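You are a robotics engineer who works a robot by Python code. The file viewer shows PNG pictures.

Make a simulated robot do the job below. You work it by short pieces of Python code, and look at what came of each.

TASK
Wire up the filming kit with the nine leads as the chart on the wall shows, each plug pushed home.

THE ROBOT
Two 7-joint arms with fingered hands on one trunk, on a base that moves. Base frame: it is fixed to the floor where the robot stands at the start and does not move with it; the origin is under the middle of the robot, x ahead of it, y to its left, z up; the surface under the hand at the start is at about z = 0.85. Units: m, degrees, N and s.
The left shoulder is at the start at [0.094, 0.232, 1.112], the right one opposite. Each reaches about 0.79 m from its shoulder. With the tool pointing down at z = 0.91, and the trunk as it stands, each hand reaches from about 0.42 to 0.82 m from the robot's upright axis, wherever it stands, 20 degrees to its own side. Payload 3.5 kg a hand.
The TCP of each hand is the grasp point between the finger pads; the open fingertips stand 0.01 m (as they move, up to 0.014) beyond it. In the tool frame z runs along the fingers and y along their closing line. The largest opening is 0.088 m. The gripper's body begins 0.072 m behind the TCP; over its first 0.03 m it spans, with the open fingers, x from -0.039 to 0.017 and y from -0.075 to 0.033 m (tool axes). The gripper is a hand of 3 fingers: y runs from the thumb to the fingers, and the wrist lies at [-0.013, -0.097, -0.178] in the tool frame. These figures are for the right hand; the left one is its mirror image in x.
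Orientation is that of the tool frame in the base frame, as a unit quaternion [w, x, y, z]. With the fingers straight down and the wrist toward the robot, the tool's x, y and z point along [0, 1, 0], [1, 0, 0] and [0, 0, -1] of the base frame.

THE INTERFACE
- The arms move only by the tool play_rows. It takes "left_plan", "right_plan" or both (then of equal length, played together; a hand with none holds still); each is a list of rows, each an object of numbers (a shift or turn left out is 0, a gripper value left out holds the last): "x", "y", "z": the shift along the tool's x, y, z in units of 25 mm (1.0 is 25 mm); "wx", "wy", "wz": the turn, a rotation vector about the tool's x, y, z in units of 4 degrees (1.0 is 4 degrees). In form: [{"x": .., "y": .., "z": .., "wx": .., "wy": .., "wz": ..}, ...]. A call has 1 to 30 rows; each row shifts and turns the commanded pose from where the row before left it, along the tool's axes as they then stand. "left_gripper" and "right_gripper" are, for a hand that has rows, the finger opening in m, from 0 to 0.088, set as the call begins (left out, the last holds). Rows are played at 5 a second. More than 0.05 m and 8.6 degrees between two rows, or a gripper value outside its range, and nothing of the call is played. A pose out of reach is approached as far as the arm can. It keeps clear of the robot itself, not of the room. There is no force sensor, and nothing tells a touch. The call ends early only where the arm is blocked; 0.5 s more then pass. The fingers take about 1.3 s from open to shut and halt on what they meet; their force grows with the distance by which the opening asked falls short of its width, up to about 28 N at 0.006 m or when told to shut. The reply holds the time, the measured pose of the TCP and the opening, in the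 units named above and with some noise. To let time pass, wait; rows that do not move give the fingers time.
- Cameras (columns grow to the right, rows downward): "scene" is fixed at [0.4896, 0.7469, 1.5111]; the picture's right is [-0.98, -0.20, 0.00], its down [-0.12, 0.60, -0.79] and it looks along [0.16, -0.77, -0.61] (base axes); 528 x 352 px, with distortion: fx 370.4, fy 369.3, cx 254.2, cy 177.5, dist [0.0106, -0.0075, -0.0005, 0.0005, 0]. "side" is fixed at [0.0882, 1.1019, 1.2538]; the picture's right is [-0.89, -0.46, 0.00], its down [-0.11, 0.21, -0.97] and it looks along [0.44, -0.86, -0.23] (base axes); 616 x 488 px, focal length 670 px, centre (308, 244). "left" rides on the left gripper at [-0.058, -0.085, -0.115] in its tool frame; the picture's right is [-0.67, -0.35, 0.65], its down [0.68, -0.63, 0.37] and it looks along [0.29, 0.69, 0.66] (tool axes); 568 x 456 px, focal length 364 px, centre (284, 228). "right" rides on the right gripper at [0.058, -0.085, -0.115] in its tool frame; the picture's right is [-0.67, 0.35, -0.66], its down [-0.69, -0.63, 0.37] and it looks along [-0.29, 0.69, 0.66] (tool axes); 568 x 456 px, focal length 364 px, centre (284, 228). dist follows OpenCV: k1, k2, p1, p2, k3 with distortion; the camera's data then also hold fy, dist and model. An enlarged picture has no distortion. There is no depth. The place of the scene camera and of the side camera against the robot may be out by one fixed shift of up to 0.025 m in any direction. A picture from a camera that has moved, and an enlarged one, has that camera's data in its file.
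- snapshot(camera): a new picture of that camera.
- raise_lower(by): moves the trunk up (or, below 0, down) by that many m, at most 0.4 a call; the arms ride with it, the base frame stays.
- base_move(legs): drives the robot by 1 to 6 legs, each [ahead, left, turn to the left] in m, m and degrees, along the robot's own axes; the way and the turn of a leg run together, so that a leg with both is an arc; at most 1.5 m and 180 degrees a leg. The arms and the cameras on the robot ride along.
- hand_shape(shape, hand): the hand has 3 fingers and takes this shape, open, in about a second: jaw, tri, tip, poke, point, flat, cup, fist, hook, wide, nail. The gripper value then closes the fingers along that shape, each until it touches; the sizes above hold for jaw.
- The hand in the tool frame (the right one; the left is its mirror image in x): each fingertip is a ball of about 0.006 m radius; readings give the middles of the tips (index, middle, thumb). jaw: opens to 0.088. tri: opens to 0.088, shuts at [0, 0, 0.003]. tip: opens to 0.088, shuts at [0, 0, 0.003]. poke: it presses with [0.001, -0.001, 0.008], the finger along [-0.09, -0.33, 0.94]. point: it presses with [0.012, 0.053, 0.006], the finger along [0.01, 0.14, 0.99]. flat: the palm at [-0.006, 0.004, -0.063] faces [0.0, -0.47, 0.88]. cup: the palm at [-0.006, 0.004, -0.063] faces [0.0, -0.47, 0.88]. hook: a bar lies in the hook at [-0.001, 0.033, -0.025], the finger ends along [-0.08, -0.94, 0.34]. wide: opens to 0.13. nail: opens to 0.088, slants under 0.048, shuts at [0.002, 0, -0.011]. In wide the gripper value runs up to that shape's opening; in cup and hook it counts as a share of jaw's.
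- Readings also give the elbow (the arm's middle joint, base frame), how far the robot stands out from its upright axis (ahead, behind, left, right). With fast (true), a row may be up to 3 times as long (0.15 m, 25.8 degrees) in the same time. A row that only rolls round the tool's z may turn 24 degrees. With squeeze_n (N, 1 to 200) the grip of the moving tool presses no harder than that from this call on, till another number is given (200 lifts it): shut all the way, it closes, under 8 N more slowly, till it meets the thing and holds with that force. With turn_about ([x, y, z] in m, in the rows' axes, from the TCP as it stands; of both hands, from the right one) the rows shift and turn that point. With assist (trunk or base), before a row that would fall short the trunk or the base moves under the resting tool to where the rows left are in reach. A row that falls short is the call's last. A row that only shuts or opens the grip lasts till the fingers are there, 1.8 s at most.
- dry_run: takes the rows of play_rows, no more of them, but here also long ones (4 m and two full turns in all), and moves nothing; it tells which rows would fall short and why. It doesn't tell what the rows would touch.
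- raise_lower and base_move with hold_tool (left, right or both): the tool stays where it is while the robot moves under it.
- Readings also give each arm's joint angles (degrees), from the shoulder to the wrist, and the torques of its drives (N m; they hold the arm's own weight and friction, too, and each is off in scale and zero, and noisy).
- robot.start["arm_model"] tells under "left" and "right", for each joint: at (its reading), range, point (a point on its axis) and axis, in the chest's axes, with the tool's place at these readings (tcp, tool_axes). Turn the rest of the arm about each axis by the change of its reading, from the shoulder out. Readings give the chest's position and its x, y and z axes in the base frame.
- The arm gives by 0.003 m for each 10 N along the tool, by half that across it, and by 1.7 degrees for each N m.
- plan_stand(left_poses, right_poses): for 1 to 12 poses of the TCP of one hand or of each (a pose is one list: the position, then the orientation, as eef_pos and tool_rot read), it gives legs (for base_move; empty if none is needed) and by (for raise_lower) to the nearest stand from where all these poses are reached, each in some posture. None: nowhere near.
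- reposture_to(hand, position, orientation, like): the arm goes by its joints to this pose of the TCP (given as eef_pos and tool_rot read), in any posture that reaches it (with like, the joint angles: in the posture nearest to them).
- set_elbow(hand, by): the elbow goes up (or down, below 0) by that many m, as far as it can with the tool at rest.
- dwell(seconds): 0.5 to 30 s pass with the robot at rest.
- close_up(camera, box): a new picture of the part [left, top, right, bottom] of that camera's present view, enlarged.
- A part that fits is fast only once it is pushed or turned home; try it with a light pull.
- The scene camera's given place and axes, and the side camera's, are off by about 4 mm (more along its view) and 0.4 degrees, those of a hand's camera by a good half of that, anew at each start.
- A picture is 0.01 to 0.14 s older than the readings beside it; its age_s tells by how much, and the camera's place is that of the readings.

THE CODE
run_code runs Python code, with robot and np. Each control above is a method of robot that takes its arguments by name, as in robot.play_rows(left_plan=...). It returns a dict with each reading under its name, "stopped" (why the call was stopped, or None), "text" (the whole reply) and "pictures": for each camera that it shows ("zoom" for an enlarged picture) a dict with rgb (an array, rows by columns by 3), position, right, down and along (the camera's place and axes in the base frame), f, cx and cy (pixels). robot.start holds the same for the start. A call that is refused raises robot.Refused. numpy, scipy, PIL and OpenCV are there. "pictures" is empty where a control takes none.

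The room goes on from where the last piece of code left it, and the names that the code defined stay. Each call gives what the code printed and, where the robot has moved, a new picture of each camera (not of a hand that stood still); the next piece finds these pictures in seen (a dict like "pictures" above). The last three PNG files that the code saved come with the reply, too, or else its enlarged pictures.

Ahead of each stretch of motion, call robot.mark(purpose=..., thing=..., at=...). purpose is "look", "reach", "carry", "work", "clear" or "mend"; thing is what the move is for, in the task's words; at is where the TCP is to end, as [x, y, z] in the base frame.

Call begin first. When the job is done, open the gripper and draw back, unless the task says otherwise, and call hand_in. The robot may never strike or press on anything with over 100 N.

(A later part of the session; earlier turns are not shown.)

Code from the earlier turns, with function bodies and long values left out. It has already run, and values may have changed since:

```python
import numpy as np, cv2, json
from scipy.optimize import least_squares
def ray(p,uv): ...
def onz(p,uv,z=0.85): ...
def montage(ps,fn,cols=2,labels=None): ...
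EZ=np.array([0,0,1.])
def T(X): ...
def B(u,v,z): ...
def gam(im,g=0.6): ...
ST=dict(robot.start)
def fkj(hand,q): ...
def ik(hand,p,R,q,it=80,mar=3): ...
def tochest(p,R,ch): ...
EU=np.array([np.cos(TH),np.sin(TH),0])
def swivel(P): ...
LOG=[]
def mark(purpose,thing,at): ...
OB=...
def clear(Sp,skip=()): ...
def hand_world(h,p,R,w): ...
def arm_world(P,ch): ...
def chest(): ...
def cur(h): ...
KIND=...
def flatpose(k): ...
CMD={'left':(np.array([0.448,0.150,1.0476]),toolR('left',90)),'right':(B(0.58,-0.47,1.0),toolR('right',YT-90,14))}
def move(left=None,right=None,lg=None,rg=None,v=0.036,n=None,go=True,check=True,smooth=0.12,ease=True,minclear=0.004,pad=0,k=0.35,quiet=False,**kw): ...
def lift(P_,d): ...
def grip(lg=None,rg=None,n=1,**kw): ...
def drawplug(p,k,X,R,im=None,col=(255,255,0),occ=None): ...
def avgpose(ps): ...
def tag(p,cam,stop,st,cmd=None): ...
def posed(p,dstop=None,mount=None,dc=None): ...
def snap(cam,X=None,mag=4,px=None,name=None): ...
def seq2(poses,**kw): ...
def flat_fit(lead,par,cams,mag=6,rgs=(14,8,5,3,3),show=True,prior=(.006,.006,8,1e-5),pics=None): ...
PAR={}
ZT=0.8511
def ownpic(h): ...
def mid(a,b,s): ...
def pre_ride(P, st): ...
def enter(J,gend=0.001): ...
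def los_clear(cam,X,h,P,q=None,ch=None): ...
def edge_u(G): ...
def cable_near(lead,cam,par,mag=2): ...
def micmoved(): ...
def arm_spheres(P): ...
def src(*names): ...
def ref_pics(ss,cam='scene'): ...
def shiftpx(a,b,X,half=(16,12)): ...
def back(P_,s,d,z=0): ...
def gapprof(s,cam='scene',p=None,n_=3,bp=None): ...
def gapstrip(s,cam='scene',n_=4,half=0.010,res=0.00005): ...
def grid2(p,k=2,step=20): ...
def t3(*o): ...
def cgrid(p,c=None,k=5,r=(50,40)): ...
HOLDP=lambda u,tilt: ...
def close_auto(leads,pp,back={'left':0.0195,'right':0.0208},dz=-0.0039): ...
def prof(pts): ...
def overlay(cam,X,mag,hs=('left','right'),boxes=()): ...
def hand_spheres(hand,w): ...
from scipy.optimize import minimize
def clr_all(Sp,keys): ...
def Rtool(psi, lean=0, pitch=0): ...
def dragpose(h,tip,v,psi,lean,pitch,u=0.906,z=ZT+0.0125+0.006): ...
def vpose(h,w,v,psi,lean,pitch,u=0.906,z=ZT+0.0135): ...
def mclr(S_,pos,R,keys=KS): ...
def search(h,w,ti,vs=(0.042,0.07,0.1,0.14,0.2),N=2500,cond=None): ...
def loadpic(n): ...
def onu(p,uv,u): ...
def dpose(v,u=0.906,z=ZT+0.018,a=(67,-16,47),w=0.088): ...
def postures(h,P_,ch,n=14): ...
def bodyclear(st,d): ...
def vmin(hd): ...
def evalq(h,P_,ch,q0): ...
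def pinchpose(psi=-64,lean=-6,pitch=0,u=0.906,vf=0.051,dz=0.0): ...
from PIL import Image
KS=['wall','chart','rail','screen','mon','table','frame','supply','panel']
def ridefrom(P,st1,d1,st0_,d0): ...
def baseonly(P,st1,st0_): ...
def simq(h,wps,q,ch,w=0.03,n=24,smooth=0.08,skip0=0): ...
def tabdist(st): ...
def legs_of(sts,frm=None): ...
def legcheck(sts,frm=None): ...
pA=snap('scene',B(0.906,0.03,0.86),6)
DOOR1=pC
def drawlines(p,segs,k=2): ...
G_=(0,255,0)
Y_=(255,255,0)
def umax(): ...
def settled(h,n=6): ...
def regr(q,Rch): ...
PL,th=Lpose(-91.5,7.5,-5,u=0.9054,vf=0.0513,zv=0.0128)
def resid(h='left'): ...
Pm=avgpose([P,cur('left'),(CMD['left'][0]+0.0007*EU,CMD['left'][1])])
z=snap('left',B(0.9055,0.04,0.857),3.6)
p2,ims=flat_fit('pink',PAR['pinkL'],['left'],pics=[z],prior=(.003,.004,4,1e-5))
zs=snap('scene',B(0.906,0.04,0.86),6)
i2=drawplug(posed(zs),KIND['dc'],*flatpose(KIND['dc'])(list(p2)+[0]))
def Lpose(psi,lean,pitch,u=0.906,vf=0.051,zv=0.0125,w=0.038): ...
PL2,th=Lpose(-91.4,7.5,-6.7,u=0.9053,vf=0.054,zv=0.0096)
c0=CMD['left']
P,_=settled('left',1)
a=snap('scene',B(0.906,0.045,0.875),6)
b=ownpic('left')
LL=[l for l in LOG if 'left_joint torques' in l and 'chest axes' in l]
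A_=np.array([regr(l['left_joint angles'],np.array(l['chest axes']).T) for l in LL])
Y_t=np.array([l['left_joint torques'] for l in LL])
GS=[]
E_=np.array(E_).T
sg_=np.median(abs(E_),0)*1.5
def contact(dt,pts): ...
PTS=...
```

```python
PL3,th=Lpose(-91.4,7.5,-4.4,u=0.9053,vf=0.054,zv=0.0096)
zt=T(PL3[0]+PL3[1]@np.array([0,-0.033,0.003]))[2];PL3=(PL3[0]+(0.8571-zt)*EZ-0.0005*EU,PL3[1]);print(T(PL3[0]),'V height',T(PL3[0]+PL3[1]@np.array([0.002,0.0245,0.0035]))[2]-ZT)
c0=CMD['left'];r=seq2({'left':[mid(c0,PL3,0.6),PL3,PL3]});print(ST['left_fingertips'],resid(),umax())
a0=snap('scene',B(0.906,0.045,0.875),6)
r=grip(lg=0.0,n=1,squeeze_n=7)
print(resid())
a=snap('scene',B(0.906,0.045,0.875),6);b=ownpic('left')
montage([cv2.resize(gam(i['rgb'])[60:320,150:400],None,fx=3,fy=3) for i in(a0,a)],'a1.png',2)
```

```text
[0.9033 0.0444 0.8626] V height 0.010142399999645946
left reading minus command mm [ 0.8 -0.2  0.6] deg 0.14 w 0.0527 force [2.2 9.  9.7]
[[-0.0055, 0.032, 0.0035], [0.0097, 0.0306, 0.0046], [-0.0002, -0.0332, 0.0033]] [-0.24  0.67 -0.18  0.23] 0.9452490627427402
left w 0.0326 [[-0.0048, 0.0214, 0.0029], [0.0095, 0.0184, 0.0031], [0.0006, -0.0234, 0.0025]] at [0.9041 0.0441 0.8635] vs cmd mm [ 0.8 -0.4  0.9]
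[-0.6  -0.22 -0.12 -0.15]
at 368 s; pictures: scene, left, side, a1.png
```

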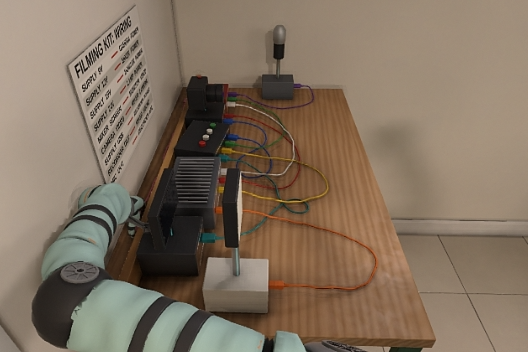

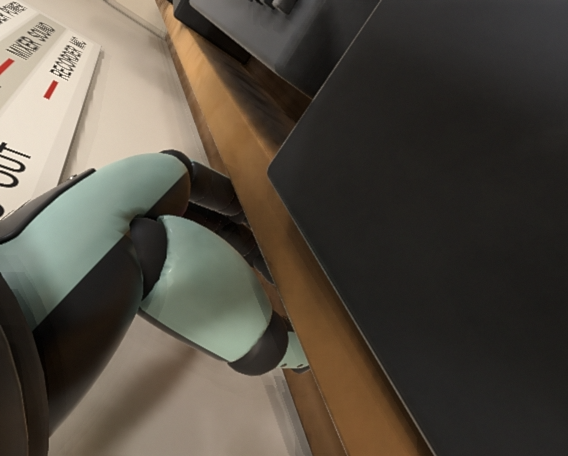

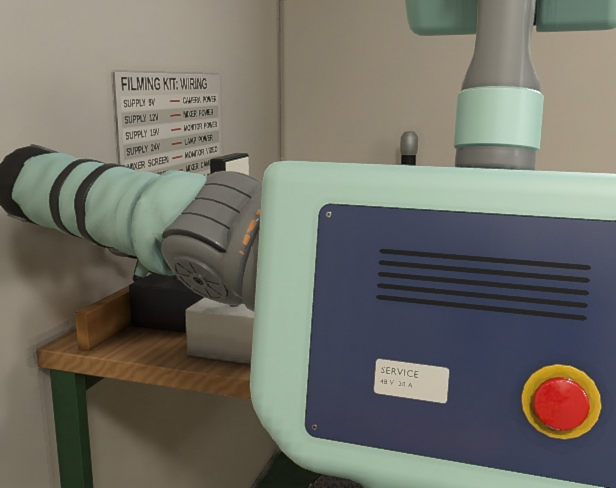

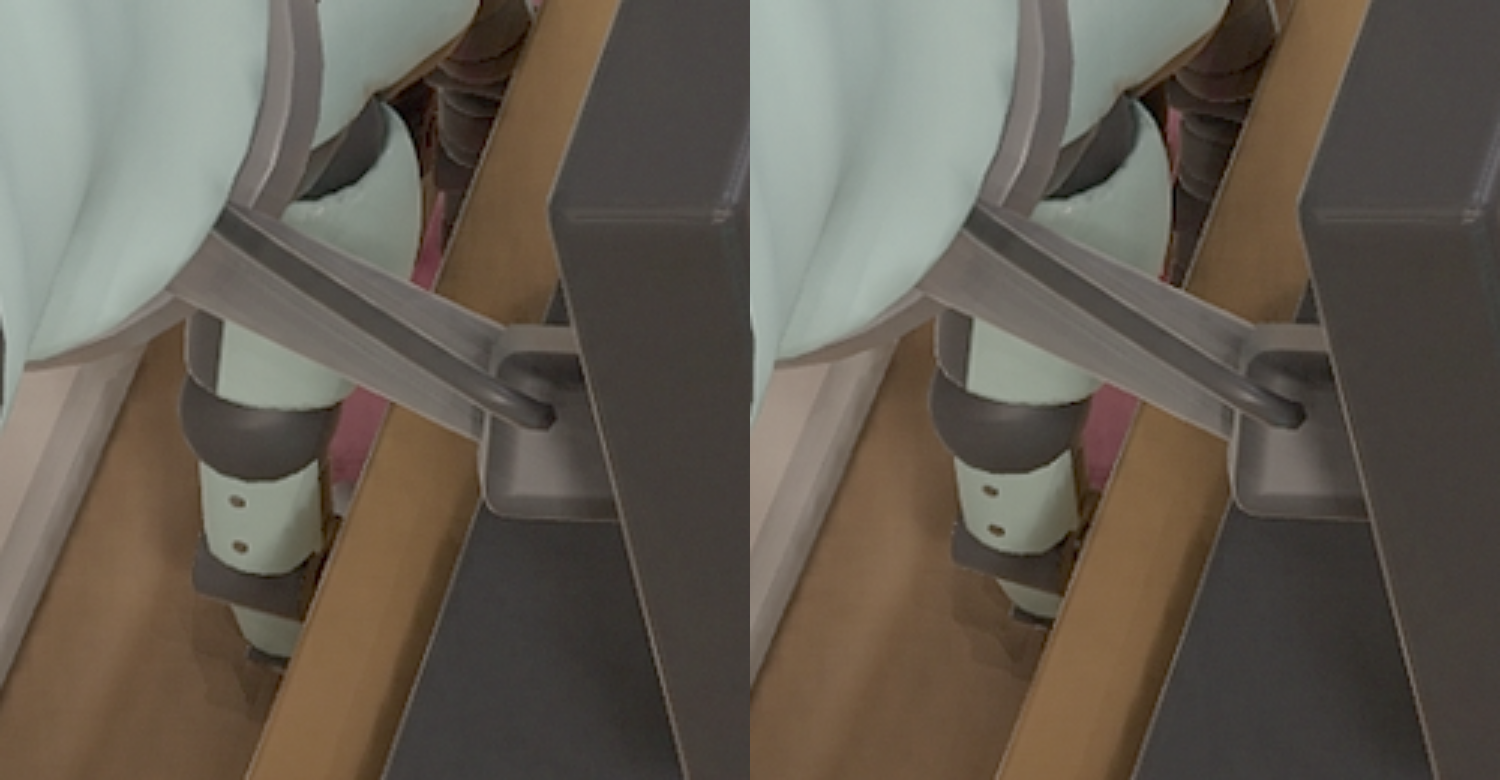

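```python
mark('carry','pink lead',lift(PL3,0.04)[0])
L1=(PL3[0]+0.007*EZ,PL3[1])
r=seq2({'left':[mid(PL3,L1,s) for s in(0.3,0.7,1,1)]})
print(ST['left_fingertips'],resid(),umax())
a2=snap('scene',B(0.906,0.045,0.875),6)
montage([cv2.resize(gam(i['rgb'])[60:320,150:400],None,fx=3,fy=3) for i in(a,a2)],'a1.png',2)
```

```text
left reading minus command mm [-0.3  1.1  0.1] deg 0.2 w 0.0077 force [1.9 9.1 8.8]
[[-0.0046, 0.011, 0.0031], [0.0098, 0.0097, 0.0043], [0.0001, -0.012, 0.0027]] [ 0.14 -0.27 -0.18 -0.23] 0.9452581079203537
at 370 s; pictures: scene, left, side, a1.png
```

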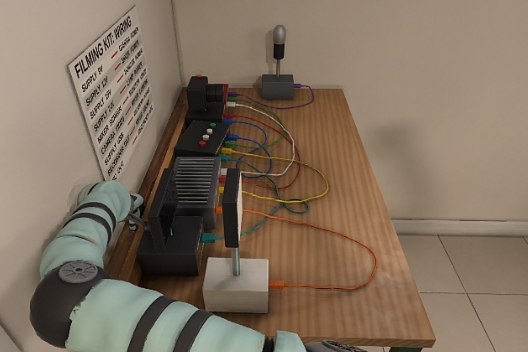

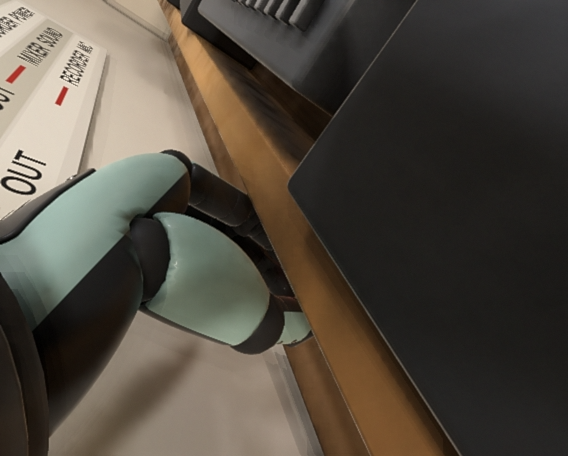

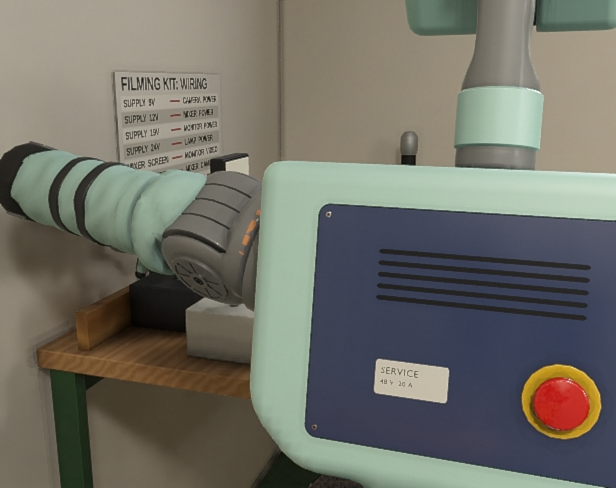

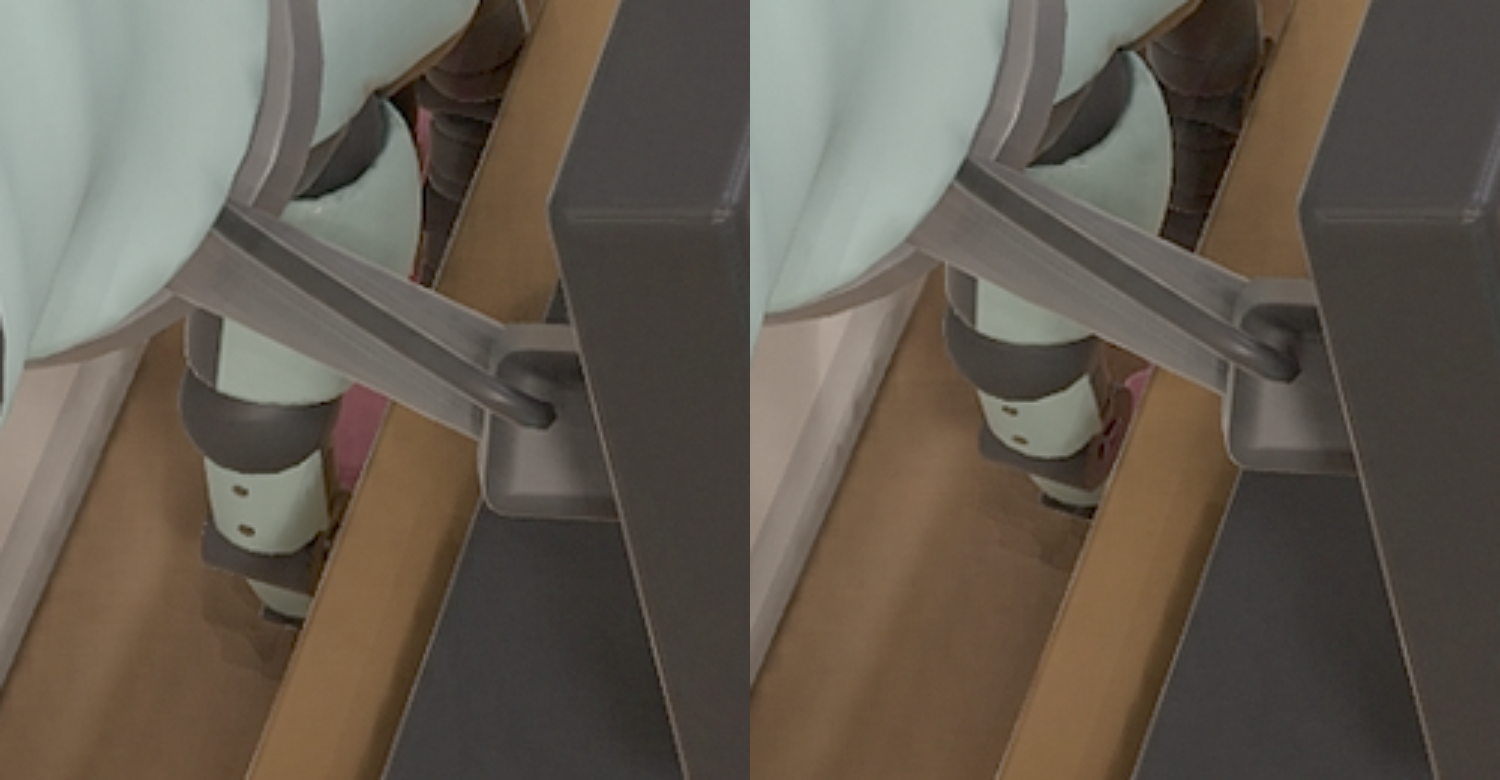

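```python
b=snap('left',px=(285,295),mag=5);a3=snap('scene',B(0.9,0.045,0.866),12)
montage([cv2.resize(gam(i['rgb'],0.55),None,fx=1.6,fy=1.6) for i in(b,a3)],'a1.png',2)
```

```text
at 370 s; pictures: a1.png
```

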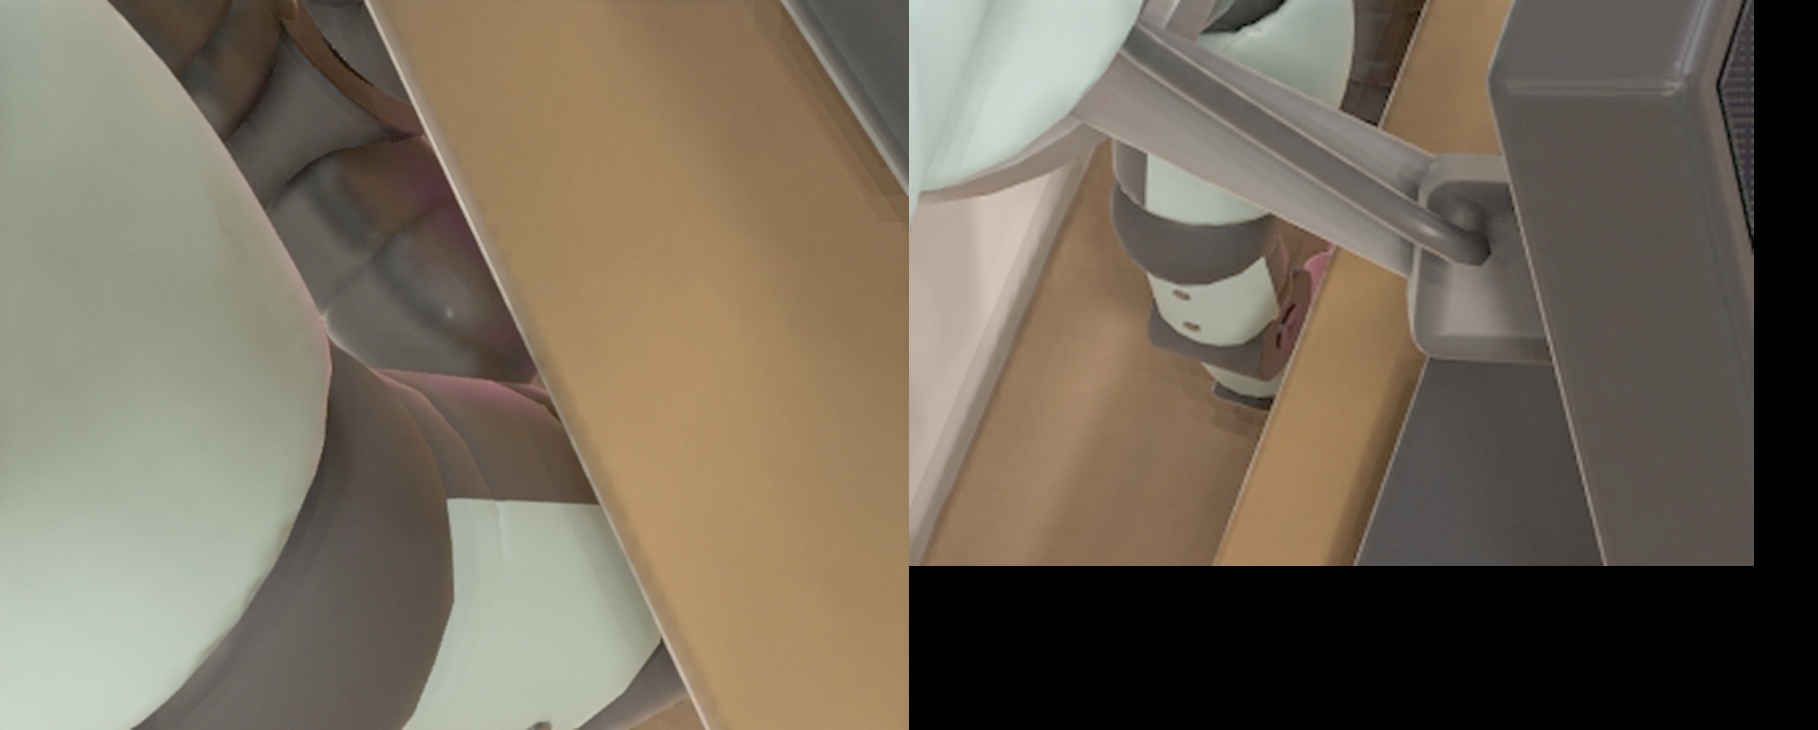

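```python
L2=(PL3[0]+0.14*EZ,PL3[1])
mark('mend','pink plug',L2[0])
r=move(left=[L2],n=9,pad=1,minclear=-0.001,k=0.35)
print(ST['left_fingertips'],resid(),umax())
b=snap('left',B(0.895,0.03,0.857),3);a3=snap('scene',B(0.9,0.045,0.866),6)
montage([cv2.resize(gam(i['rgb'],0.6),None,fx=1.6,fy=1.6) for i in(b,a3)],'a1.png',2)
```

```text
left: hand (0.0006, 'rail', 20, 0) arm (0.0178, 'wall', 12, 0) joint margin (41, 5, 7) ikerr 0.0001 end [ 63. 101. -54.  70. 123. -57.  -3.] sw -79
9 rows; ['every row is in reach']
left at [0.9027 0.0437 1.0026] err mm [-0.5 -0.7  0. ] deg 0.2 w 0.0 q [61.1, 101.5, -52.1, 70.5, 123.1, -56.7, -2.4] elbow [0.81   0.431  1.1651]
[[-0.0053, 0.0048, 0.0025], [0.0094, 0.0013, 0.0029], [-0.0013, -0.0027, 0.0009]] [ 0.4  -0.04  0.29  0.08] 0.9452455939049279
at 372 s; pictures: scene, left, side, a1.png
```

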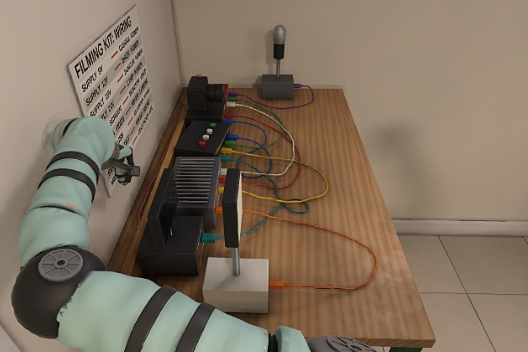

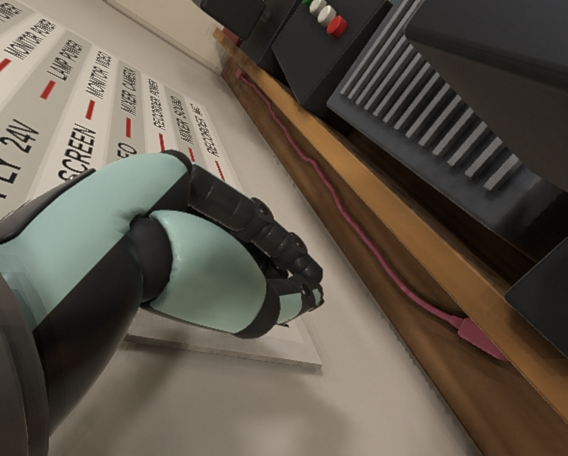

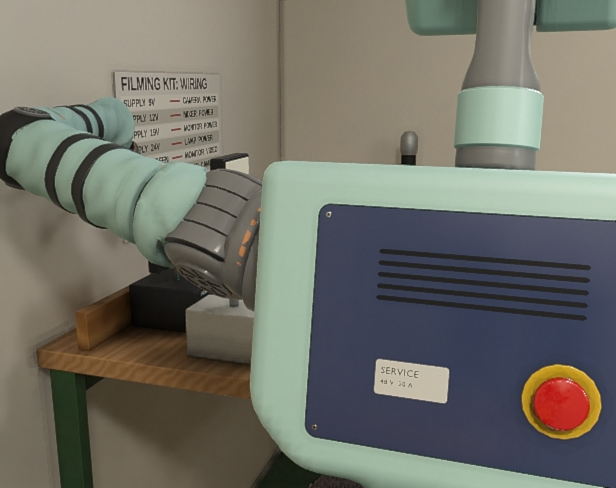

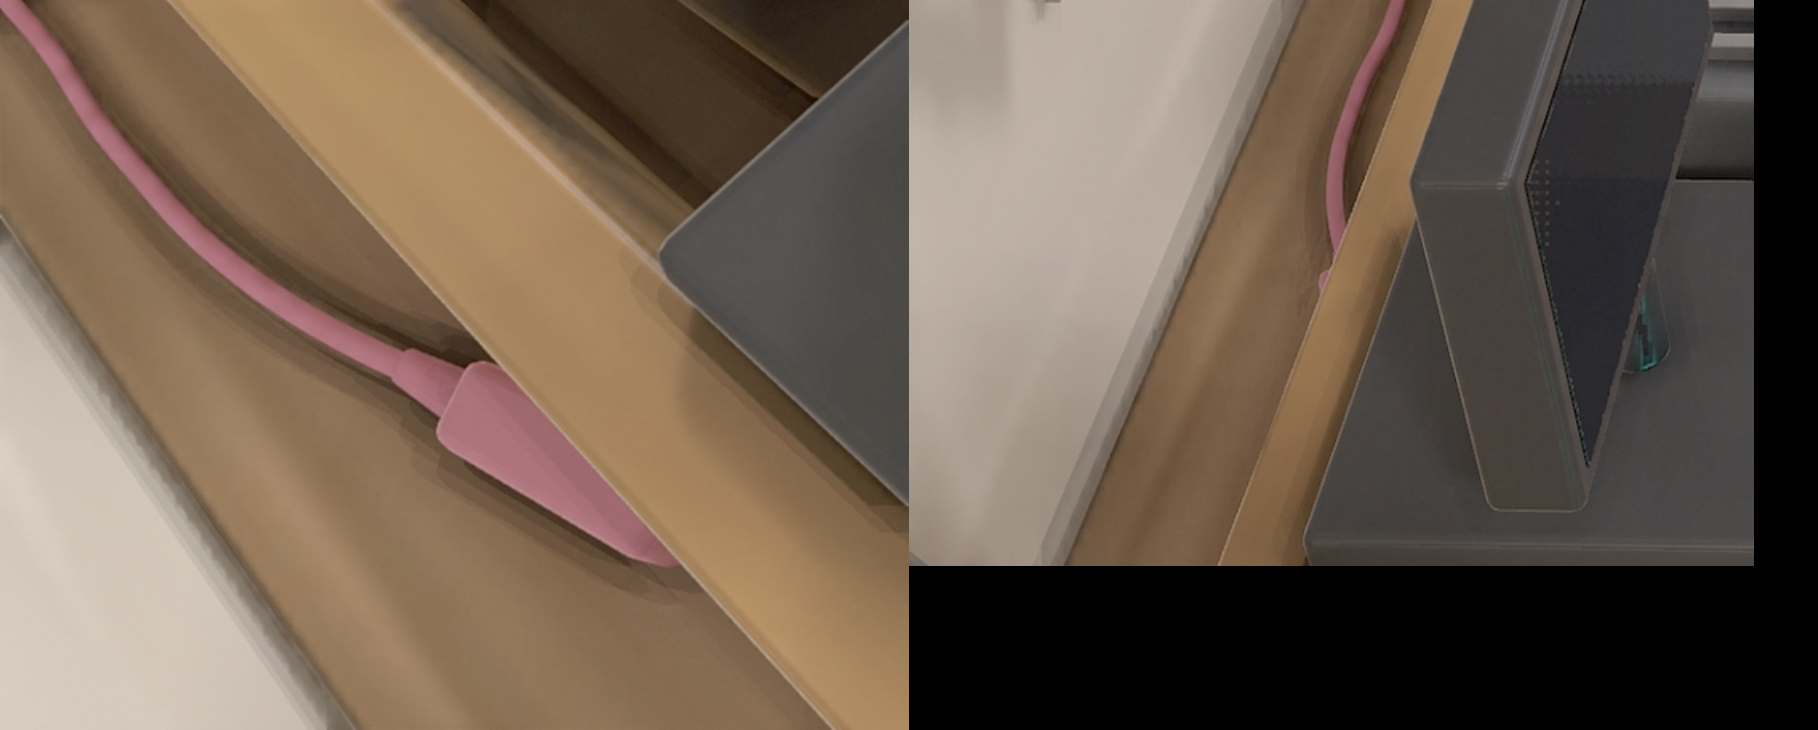

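```python
P,sd=settled('left',1);Pm=avgpose([P,cur('left'),CMD['left']]);print('pic',(T(P[0]-CMD['left'][0])*1000).round(1),'mean',(T(Pm[0]-CMD['left'][0])*1000).round(1))
z=snap('left',B(0.897,0.035,0.857),4.5);z['tool']=Pm
p3,ims=flat_fit('pink',[0.891,0.057,110],['left'],pics=[z],prior=(.005,.005,8,1e-5),rgs=(25,14,8,5,3,3))
s0=tag(dict(robot.start['pictures']['scene']),'scene',0,ST)
FS=[((0.928,0.39,0.6),(0.928,0.39,1.4),G_),((0.928,0.49,0.6),(0.928,0.49,1.4),G_),((0.949,0.39,0.6),(0.949,0.39,1.4),Y_)]
montage([cv2.resize(ims[0],None,fx=1.6,fy=1.6),drawlines(s0,FS,3)[600:,:600]],'a1.png',2)
Image.fromarray(drawlines(DOOR1,FS,2.5)[:700,600:]).save('a2.png')
q=posed(z);print([T(onz(q,(x/1.6,y/1.6),ZT+0.003)).round(4) for x,y in((100,100),(300,250))] if 0 else '')
```

```text
pic [-0.4  1.   0.3] mean [-0.2  0.2  0.1]
pink [  0.8886   0.0637 110.6368] [43]
at 372 s; pictures: a1.png, a2.png
```

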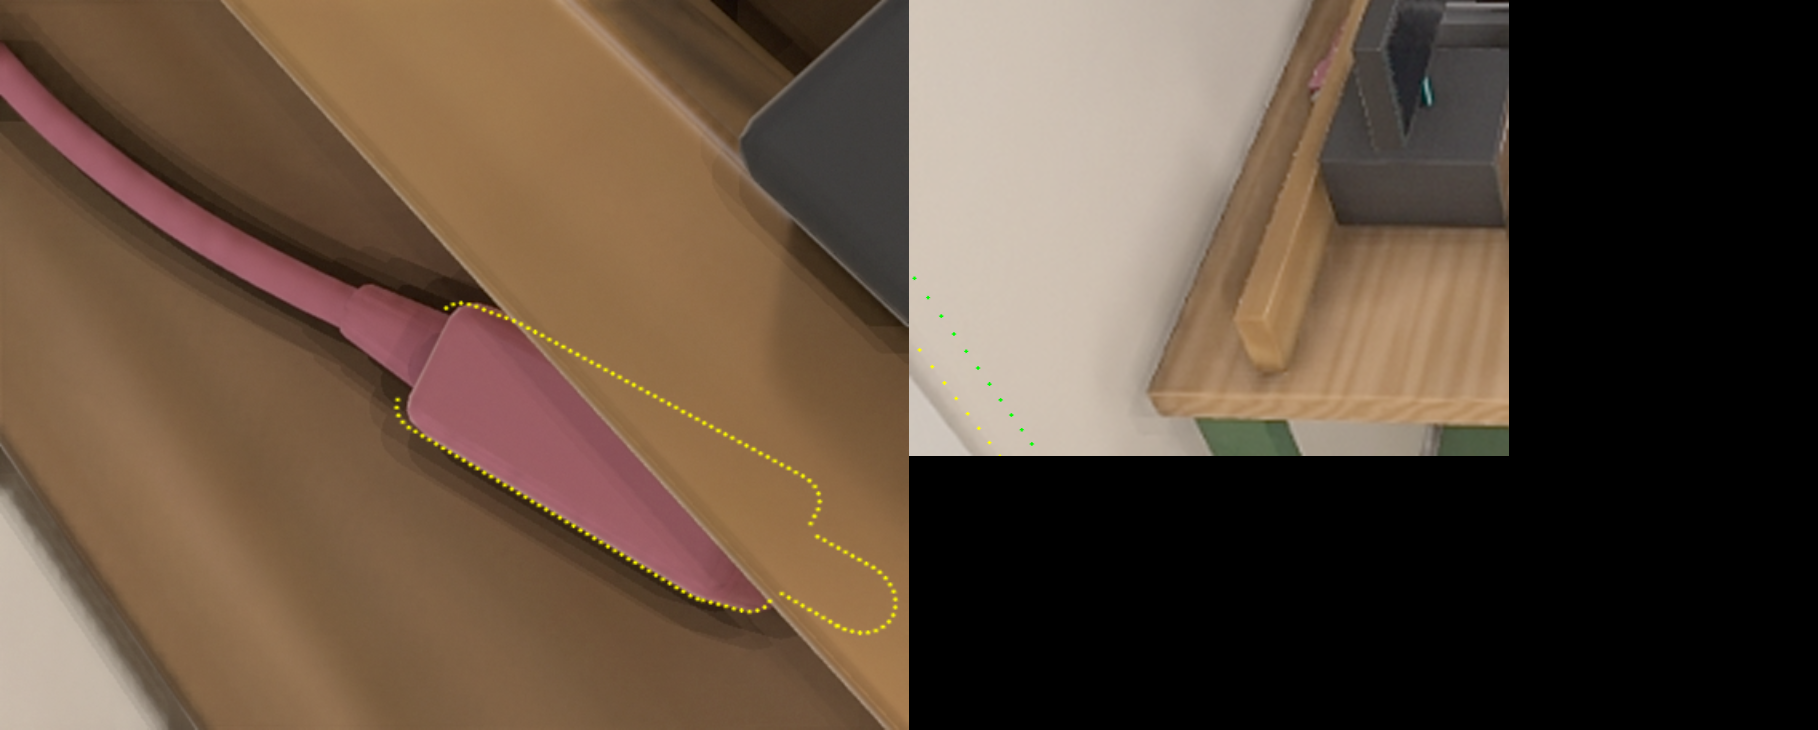

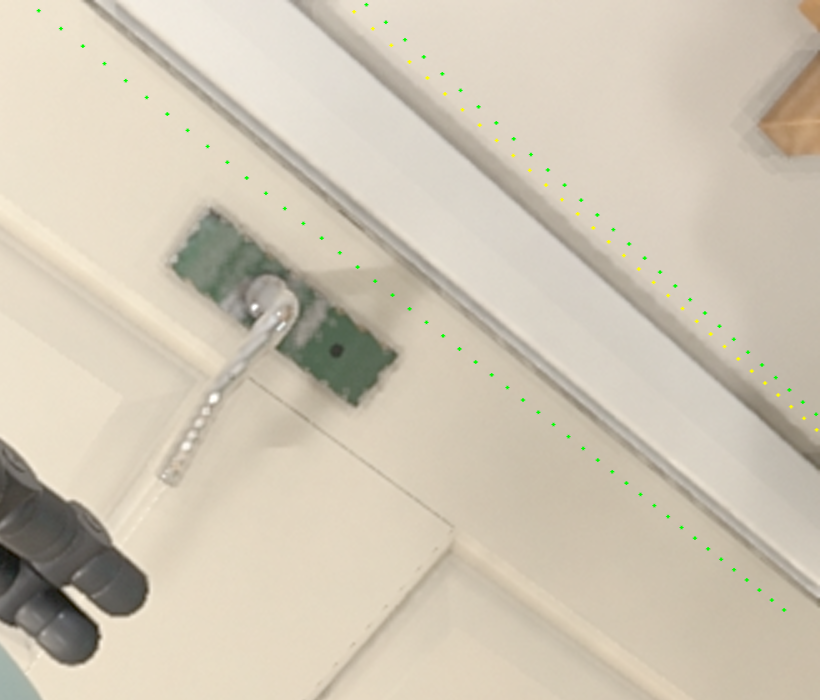

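```python
def hline(p,uv):
    o,d=ray(posed(p),uv);o=T(o);d=T(d);return o[:2],d[:2]/np.linalg.norm(d[:2])
for a_,b_ in(((356,0),(0,324)),((567.5,187),(22,351.5))):
    o1,d1=hline(DOOR1,a_);o2,d2=hline(s0,b_);t=np.linalg.solve(np.c_[d1,-d2],o2-o1);print('frame edge',o1+t[0]*d1)
q=posed(z);print('cable',[T(onz(q,(x/1.6,y/1.6),ZT+h_)).round(4).tolist() for x,y,h_ in((355,307,0.00625),(250,260,0.005),(130,180,0.0035),(0,70,0.0025))])
X,R=flatpose(KIND['dc'])(list(p3)+[0]);print('rear',T(X-0.03*R[:,0]),'tip',T(X+0.0095*R[:,0]))
```

```text
frame edge [0.9351 0.4098]
frame edge [0.9348 0.4094]
cable [[0.9022, 0.0264, 0.8573], [0.9075, 0.0155, 0.8561], [0.9125, -0.0003, 0.8546], [0.9166, -0.021, 0.8536]]
rear [0.8992 0.0357 0.8573] tip [0.8852 0.0726 0.8573]
at 372 s; pictures: none, as the robot has not moved
```

```python
OB['frame']=(0.933,1,0.405,0.48,0,2.1);PAR['pinkL']=p3
WD=0.07
def Vpose(u,v,psi,lean,pitch,zv=0.0099,w=WD):
    R=Rtool(psi,lean,pitch);return B(u,v,ZT+zv)-R@np.array([0.002,0.0062+w/2,0.003]),R
def vcl(P,w=WD):
    c=clr_all(hand_world('left',*P,w),['wall','rail','screen','mon','table','frame','handle','panel','chart']);c['wall']=(round(c['wall'][0]-0.002,4),c['wall'][1]);c['rail']=(round(c['rail'][0]+0.0015,4),c['rail'][1]);c['table']=(round(c['table'][0]+0.004,4),c['table'][1]);return c
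for v in(0.017,0.05,0.09,0.13,0.17,0.21,0.255,0.283):
    f=lambda a:-min(x[0] for x in vcl(Vpose(0.9045,v,*a)).values())+2e-5*abs(a[2]-5)
    r_=min((minimize(f,a0,method='Nelder-Mead',options=dict(maxfev=250,initial_simplex=np.array(a0)+np.r_[np.zeros((1,3)),2*np.eye(3)])) for a0 in([-91,7,3.],[-85,5,10.],[-80,3,20.])),key=lambda r:r.fun)
    print(v,r_.x.round(1),{k:x for k,x in vcl(Vpose(0.9045,v,*r_.x)).items() if x[0]<0.012})
```

```text
0.017 [-90.1   5.1   5. ] {'wall': (0.0033, 49), 'rail': (0.0033, 20), 'screen': (0.0033, 51), 'table': (0.0069, 12)}
0.05 [-90.1   5.1   5. ] {'wall': (0.0033, 49), 'rail': (0.0033, 20), 'screen': (0.0033, 51), 'table': (0.0069, 12)}
0.09 [-87.3   3.8   4.2] {'wall': (0.0051, 49), 'rail': (0.0045, 20), 'table': (0.007, 12)}
0.13 [-84.8   2.9  11.4] {'wall': (0.006, 49), 'rail': (0.006, 30), 'table': (0.0071, 12)}
0.17 [-83.7   3.2  19.6] {'wall': (0.0064, 49), 'rail': (0.0064, 29), 'table': (0.0071, 12)}
0.21 [-83.7   3.2  19.6] {'wall': (0.0064, 49), 'rail': (0.0064, 29), 'table': (0.0071, 12)}
0.255 [-71.7  -0.    5. ] {'rail': (0.0089, 21), 'table': (0.0075, 0)}
0.283 [-61.8   0.1   5. ] {'rail': (0.0094, 21), 'table': (0.0075, 12)}
at 372 s; pictures: none, as the robot has not moved
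```

```python
V0=Vpose(0.9053,0.018,-90.8,6.8,4);print(vcl(V0))
mark('reach','pink plug',V0[0])
r=move(left=[lift(V0,0.11),lift(V0,0.04),V0],lg=WD,n=12,pad=1,minclear=-0.001,smooth=0.04,k=0.0)
P,_=settled('left',1);print('pic',(T(P[0]-V0[0])*1000).round(1),ST['left_fingertips'],resid(),umax())
a=snap('scene',B(0.906,0.03,0.875),6);b=snap('left',px=(260,230),mag=2.5)
montage([cv2.resize(gam(i['rgb']),None,fx=1.6,fy=1.6) for i in(a,b)],'a1.png',2)
```

```text
{'wall': (0.0065, 49), 'rail': (0.0026, 21), 'screen': (0.0018, 51), 'mon': (0.0201, 33), 'table': (0.0067, 12), 'frame': (0.2193, 49), 'handle': (0.3218, 49), 'panel': (0.1579, 51), 'chart': (0.0275, 44)}
left: hand (0.0011, 'rail', 21, 12) arm (0.0182, 'wall', 12, 0) joint margin (41, 5, 0) ikerr 0.0001 end [ 53.  93. -58.  68. 117. -48.  -3.] sw -71
12 rows; ['every row is in reach']
left at [0.9031 0.0603 0.8675] err mm [-0.1  1.4  0.9] deg 0.36 w 0.0695 q [57.2, 95.6, -63.9, 69.8, 120.2, -46.7, -4.0] elbow [0.812  0.4116 1.1262]
pic [-0.2  2.6  1.8] [[-0.0051, 0.0405, 0.0027], [0.0091, 0.0411, 0.0025], [0.0005, -0.0421, 0.0029]] [ 0.46  0.49 -0.3   0.05] 0.9443618664000455
at 375 s; pictures: scene, left, side, a1.png
```

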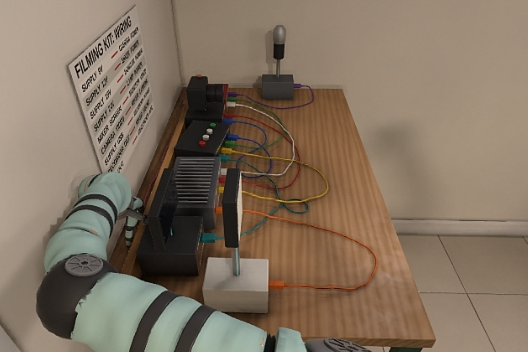

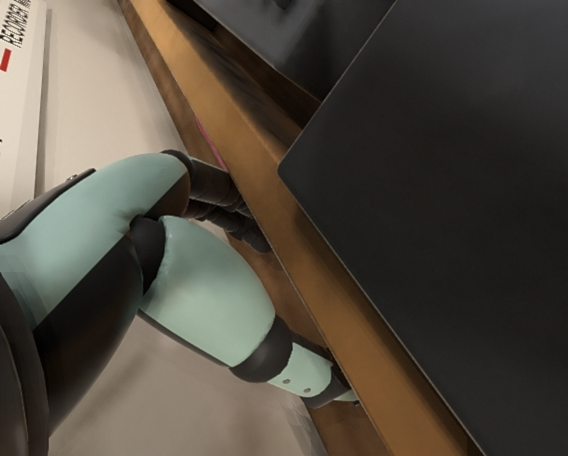

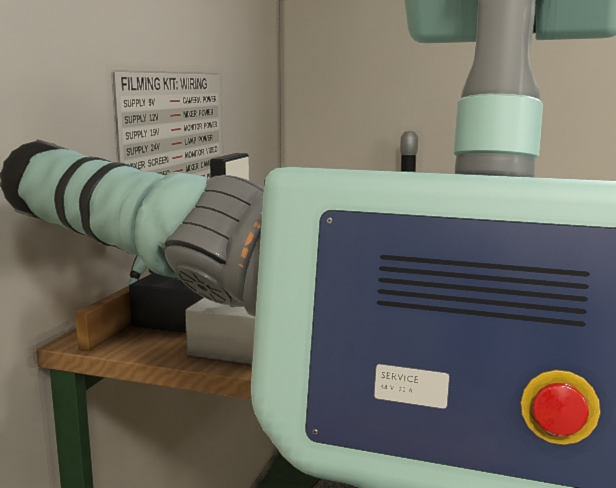

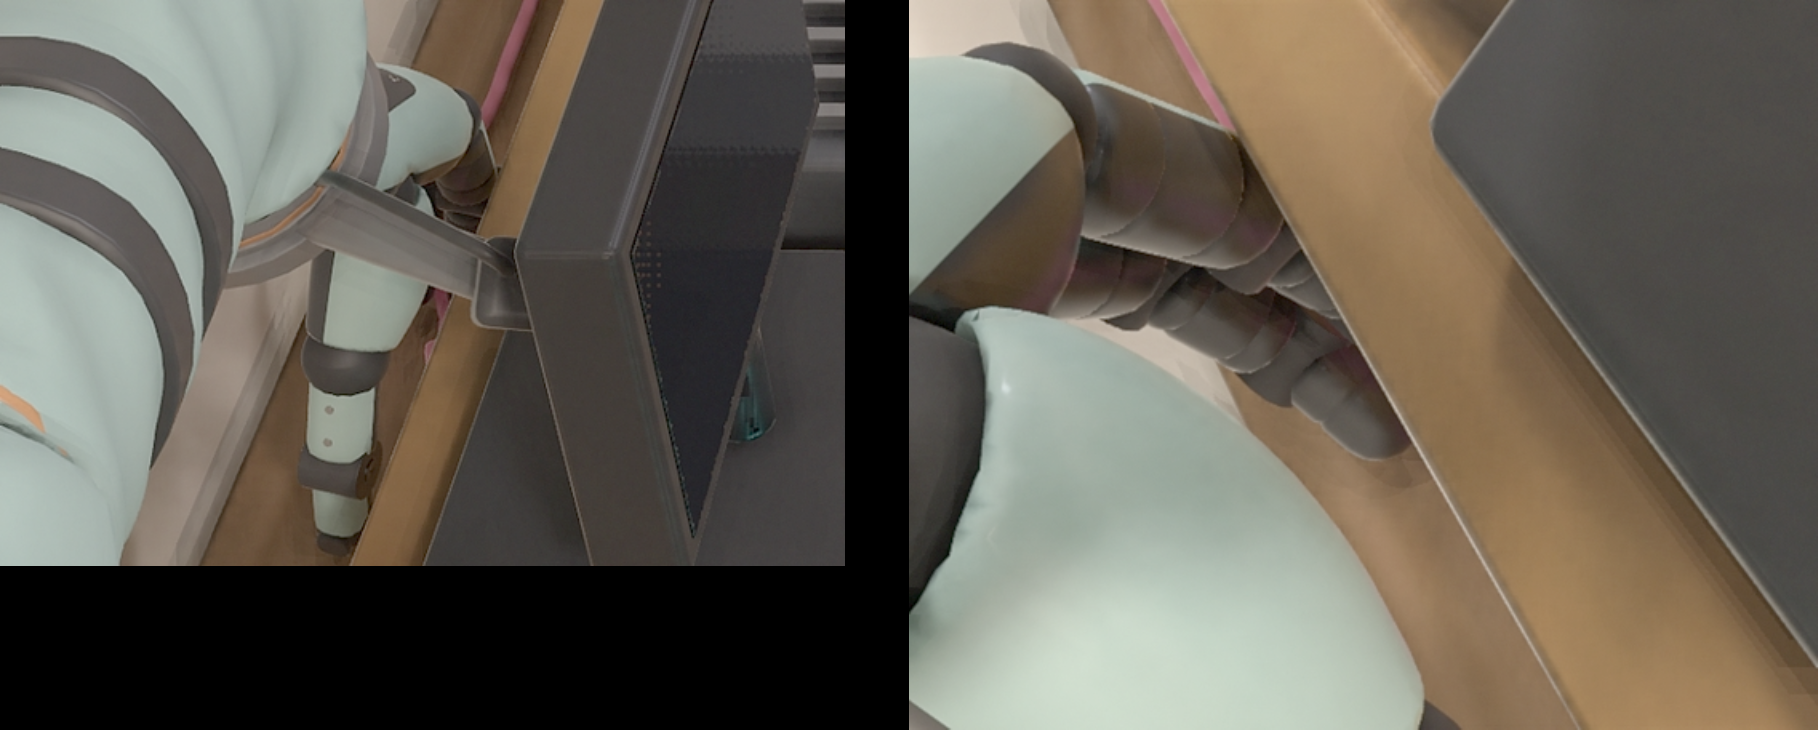

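```python
CMD['left']=(V0[0]+B(0,0.0018,0.0012),V0[1])
Vs=[Vpose(0.9048,0.024,-90.8,6.6,4),Vpose(0.9045,0.032,-90.8,6.4,4),Vpose(0.9045,0.042,-90.7,6.2,4),Vpose(0.9045,0.053,-90.6,6.1,4),Vpose(0.9045,0.065,-90.2,5.7,4),Vpose(0.9045,0.076,-89.3,5.2,4.3),Vpose(0.9045,0.082,-88.7,4.9,4.5)]
print([min((x[0],k) for k,x in vcl(P).items()) for P in Vs])
mark('work','pink plug',Vs[-1][0])
r=seq2({'left':Vs})
P,_=settled('left',1);print('pic',(T(P[0]-Vs[-1][0])*1000).round(1),ST['left_fingertips'],resid(),umax())
a=snap('scene',B(0.906,0.08,0.875),6);b=snap('left',px=(260,230),mag=2.5)
montage([cv2.resize(gam(i['rgb']),None,fx=1.6,fy=1.6) for i in(a,b)],'a1.png',2)
```

```text
[(0.0018, 'screen'), (0.002, 'screen'), (0.0022, 'screen'), (0.0022, 'screen'), (0.0028, 'rail'), (0.0032, 'rail'), (0.0035, 'rail')]
left reading minus command mm [-1.  -0.5 -0.1] deg 0.17 w 0.0696 force [1.9 8.4 8.4]
pic [-1.8  0.   0. ] [[-0.0055, 0.0413, 0.0033], [0.0091, 0.0411, 0.0025], [0.0005, -0.0421, 0.0029]] [-0.06 -0.06 -0.47  0.22] 0.943794039985009
at 377 s; pictures: scene, left, side, a1.png
```

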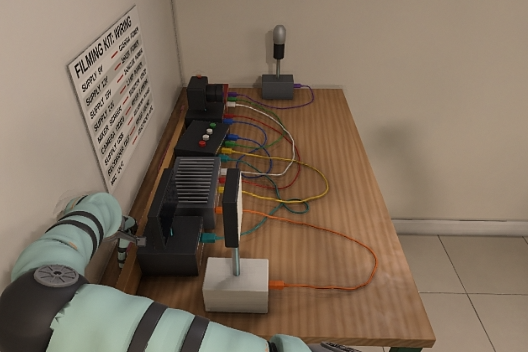

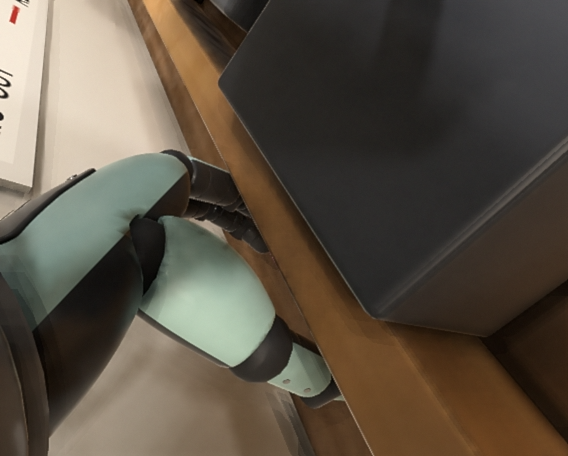

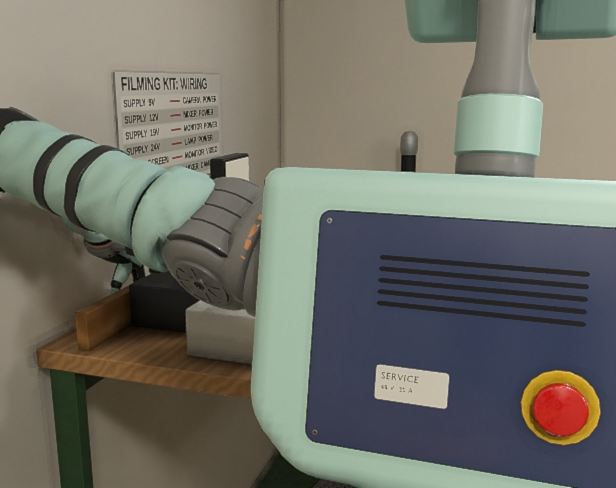

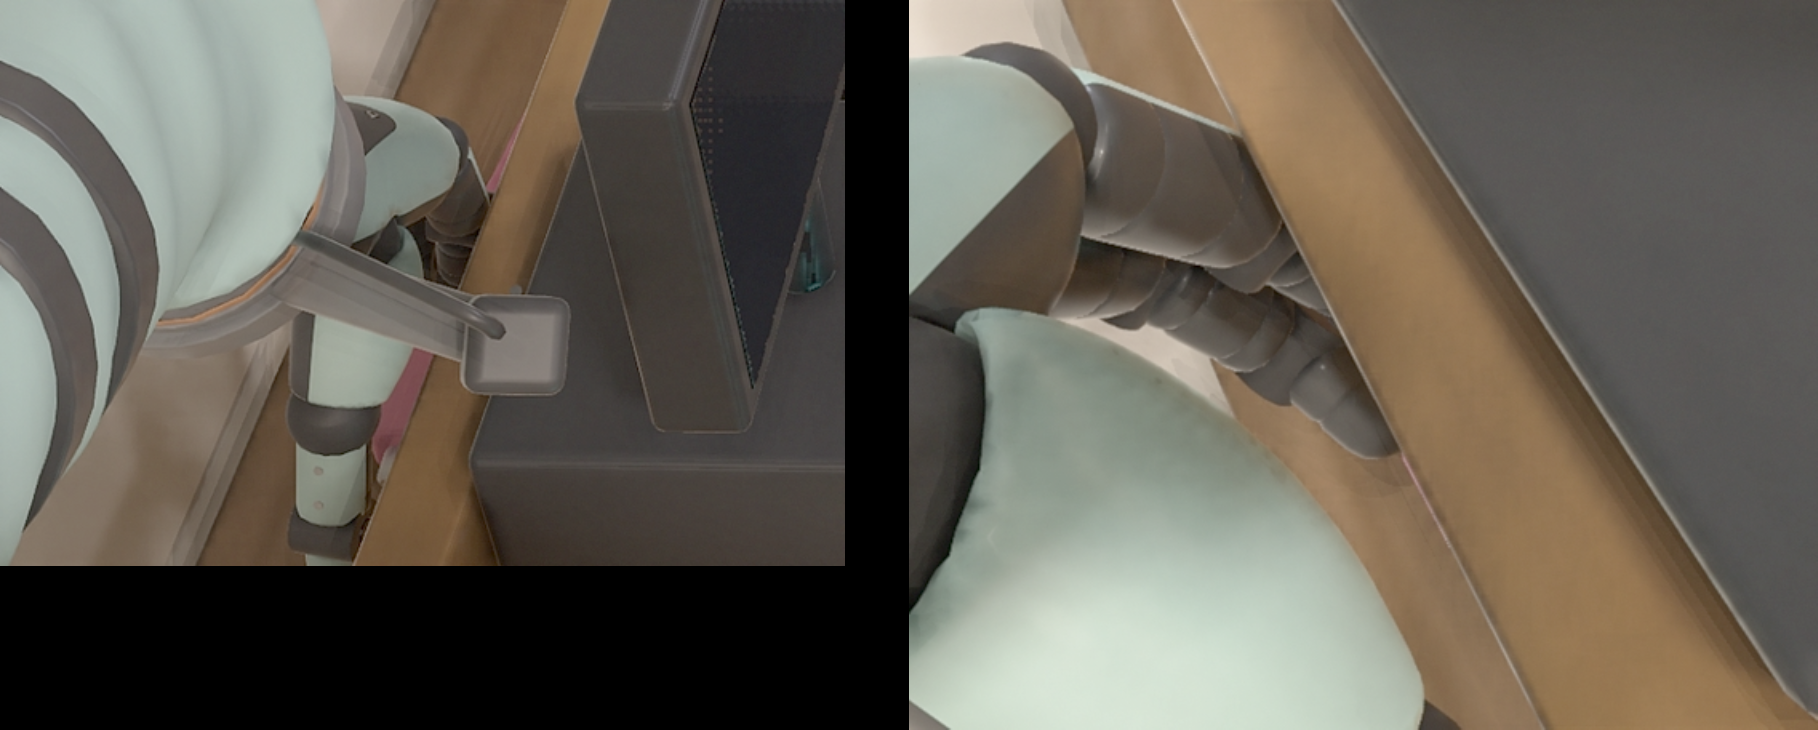

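```python
p4,ims=flat_fit('pink',[0.905,0.119,90],['scene'],pics=[a],prior=(.004,.006,5,1e-5));Image.fromarray(cv2.resize(ims[0],None,fx=1.6,fy=1.6)).save('a2.png')
KV=[0.082,0.13,0.17,0.21,0.255,0.283];KA=np.array([[-88.7,4.9,4.5],[-86.3,3.8,8],[-85.3,3.4,11],[-84,3,12],[-77,2,8],[-72,1,6]])
def Vat(v,u=0.9045): return Vpose(u,v,*[np.interp(v,KV,KA[:,j]) for j in range(3)])
vs=np.r_[0.09,0.102,np.arange(0.117,0.24,0.016),0.243,0.25];Vs=[Vat(v) for v in vs]
print([min((x[0],k) for k,x in vcl(P).items()) for P in Vs])
q=np.array(ST['left_joint angles'])
for v in(0.082,0.13,0.17,0.21,0.25,0.283):
    q,e,P7=ik('left',*tochest(*Vat(v),chest()),q);print(v,q.round(0),'elbow',T(chest()[1]@P7[3]+chest()[0]).round(3),clear(arm_world(P7,chest())[:-2]),round(swivel(P7)))
print(T(ST['left_elbow']),ST['left_joint angles'])
```

```text
pink [ 0.9042  0.1194 85.5335] [16]
[(0.0037, 'rail'), (0.004, 'rail'), (0.0044, 'rail'), (0.0048, 'rail'), (0.0051, 'rail'), (0.0053, 'rail'), (0.0056, 'rail'), (0.0054, 'rail'), (0.0046, 'rail'), (0.0048, 'rail'), (0.0071, 'rail'), (0.0072, 'table')]
0.082 [ 49. 107. -65.  83. 124. -37.  -4.] elbow [0.816 0.458 1.163] (0.04, 'wall', 10) -58
0.13 [ 46. 114. -68.  91. 128. -36.  -4.] elbow [0.81  0.482 1.191] (0.0428, 'wall', 10) -51
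0.17 [ 45. 120. -71.  95. 132. -35.  -6.] elbow [0.803 0.499 1.213] (0.045, 'frame', 9) -47
0.21 [ 45. 125. -76. 101. 137. -31. -12.] elbow [0.792 0.518 1.233] (0.0374, 'frame', 10) -41
0.25 [ 47. 132. -85. 109. 140. -19. -18.] elbow [0.778 0.543 1.253] (0.0449, 'frame', 10) -36
0.283 [ 50. 137. -94. 114. 142. -12. -22.] elbow [0.767 0.565 1.263] (0.0549, 'frame', 10) -34
[0.8119 0.4583 1.1676] [48.8, 107.7, -65.4, 84.0, 124.8, -36.7, -4.7]
at 377 s; pictures: a2.png
```

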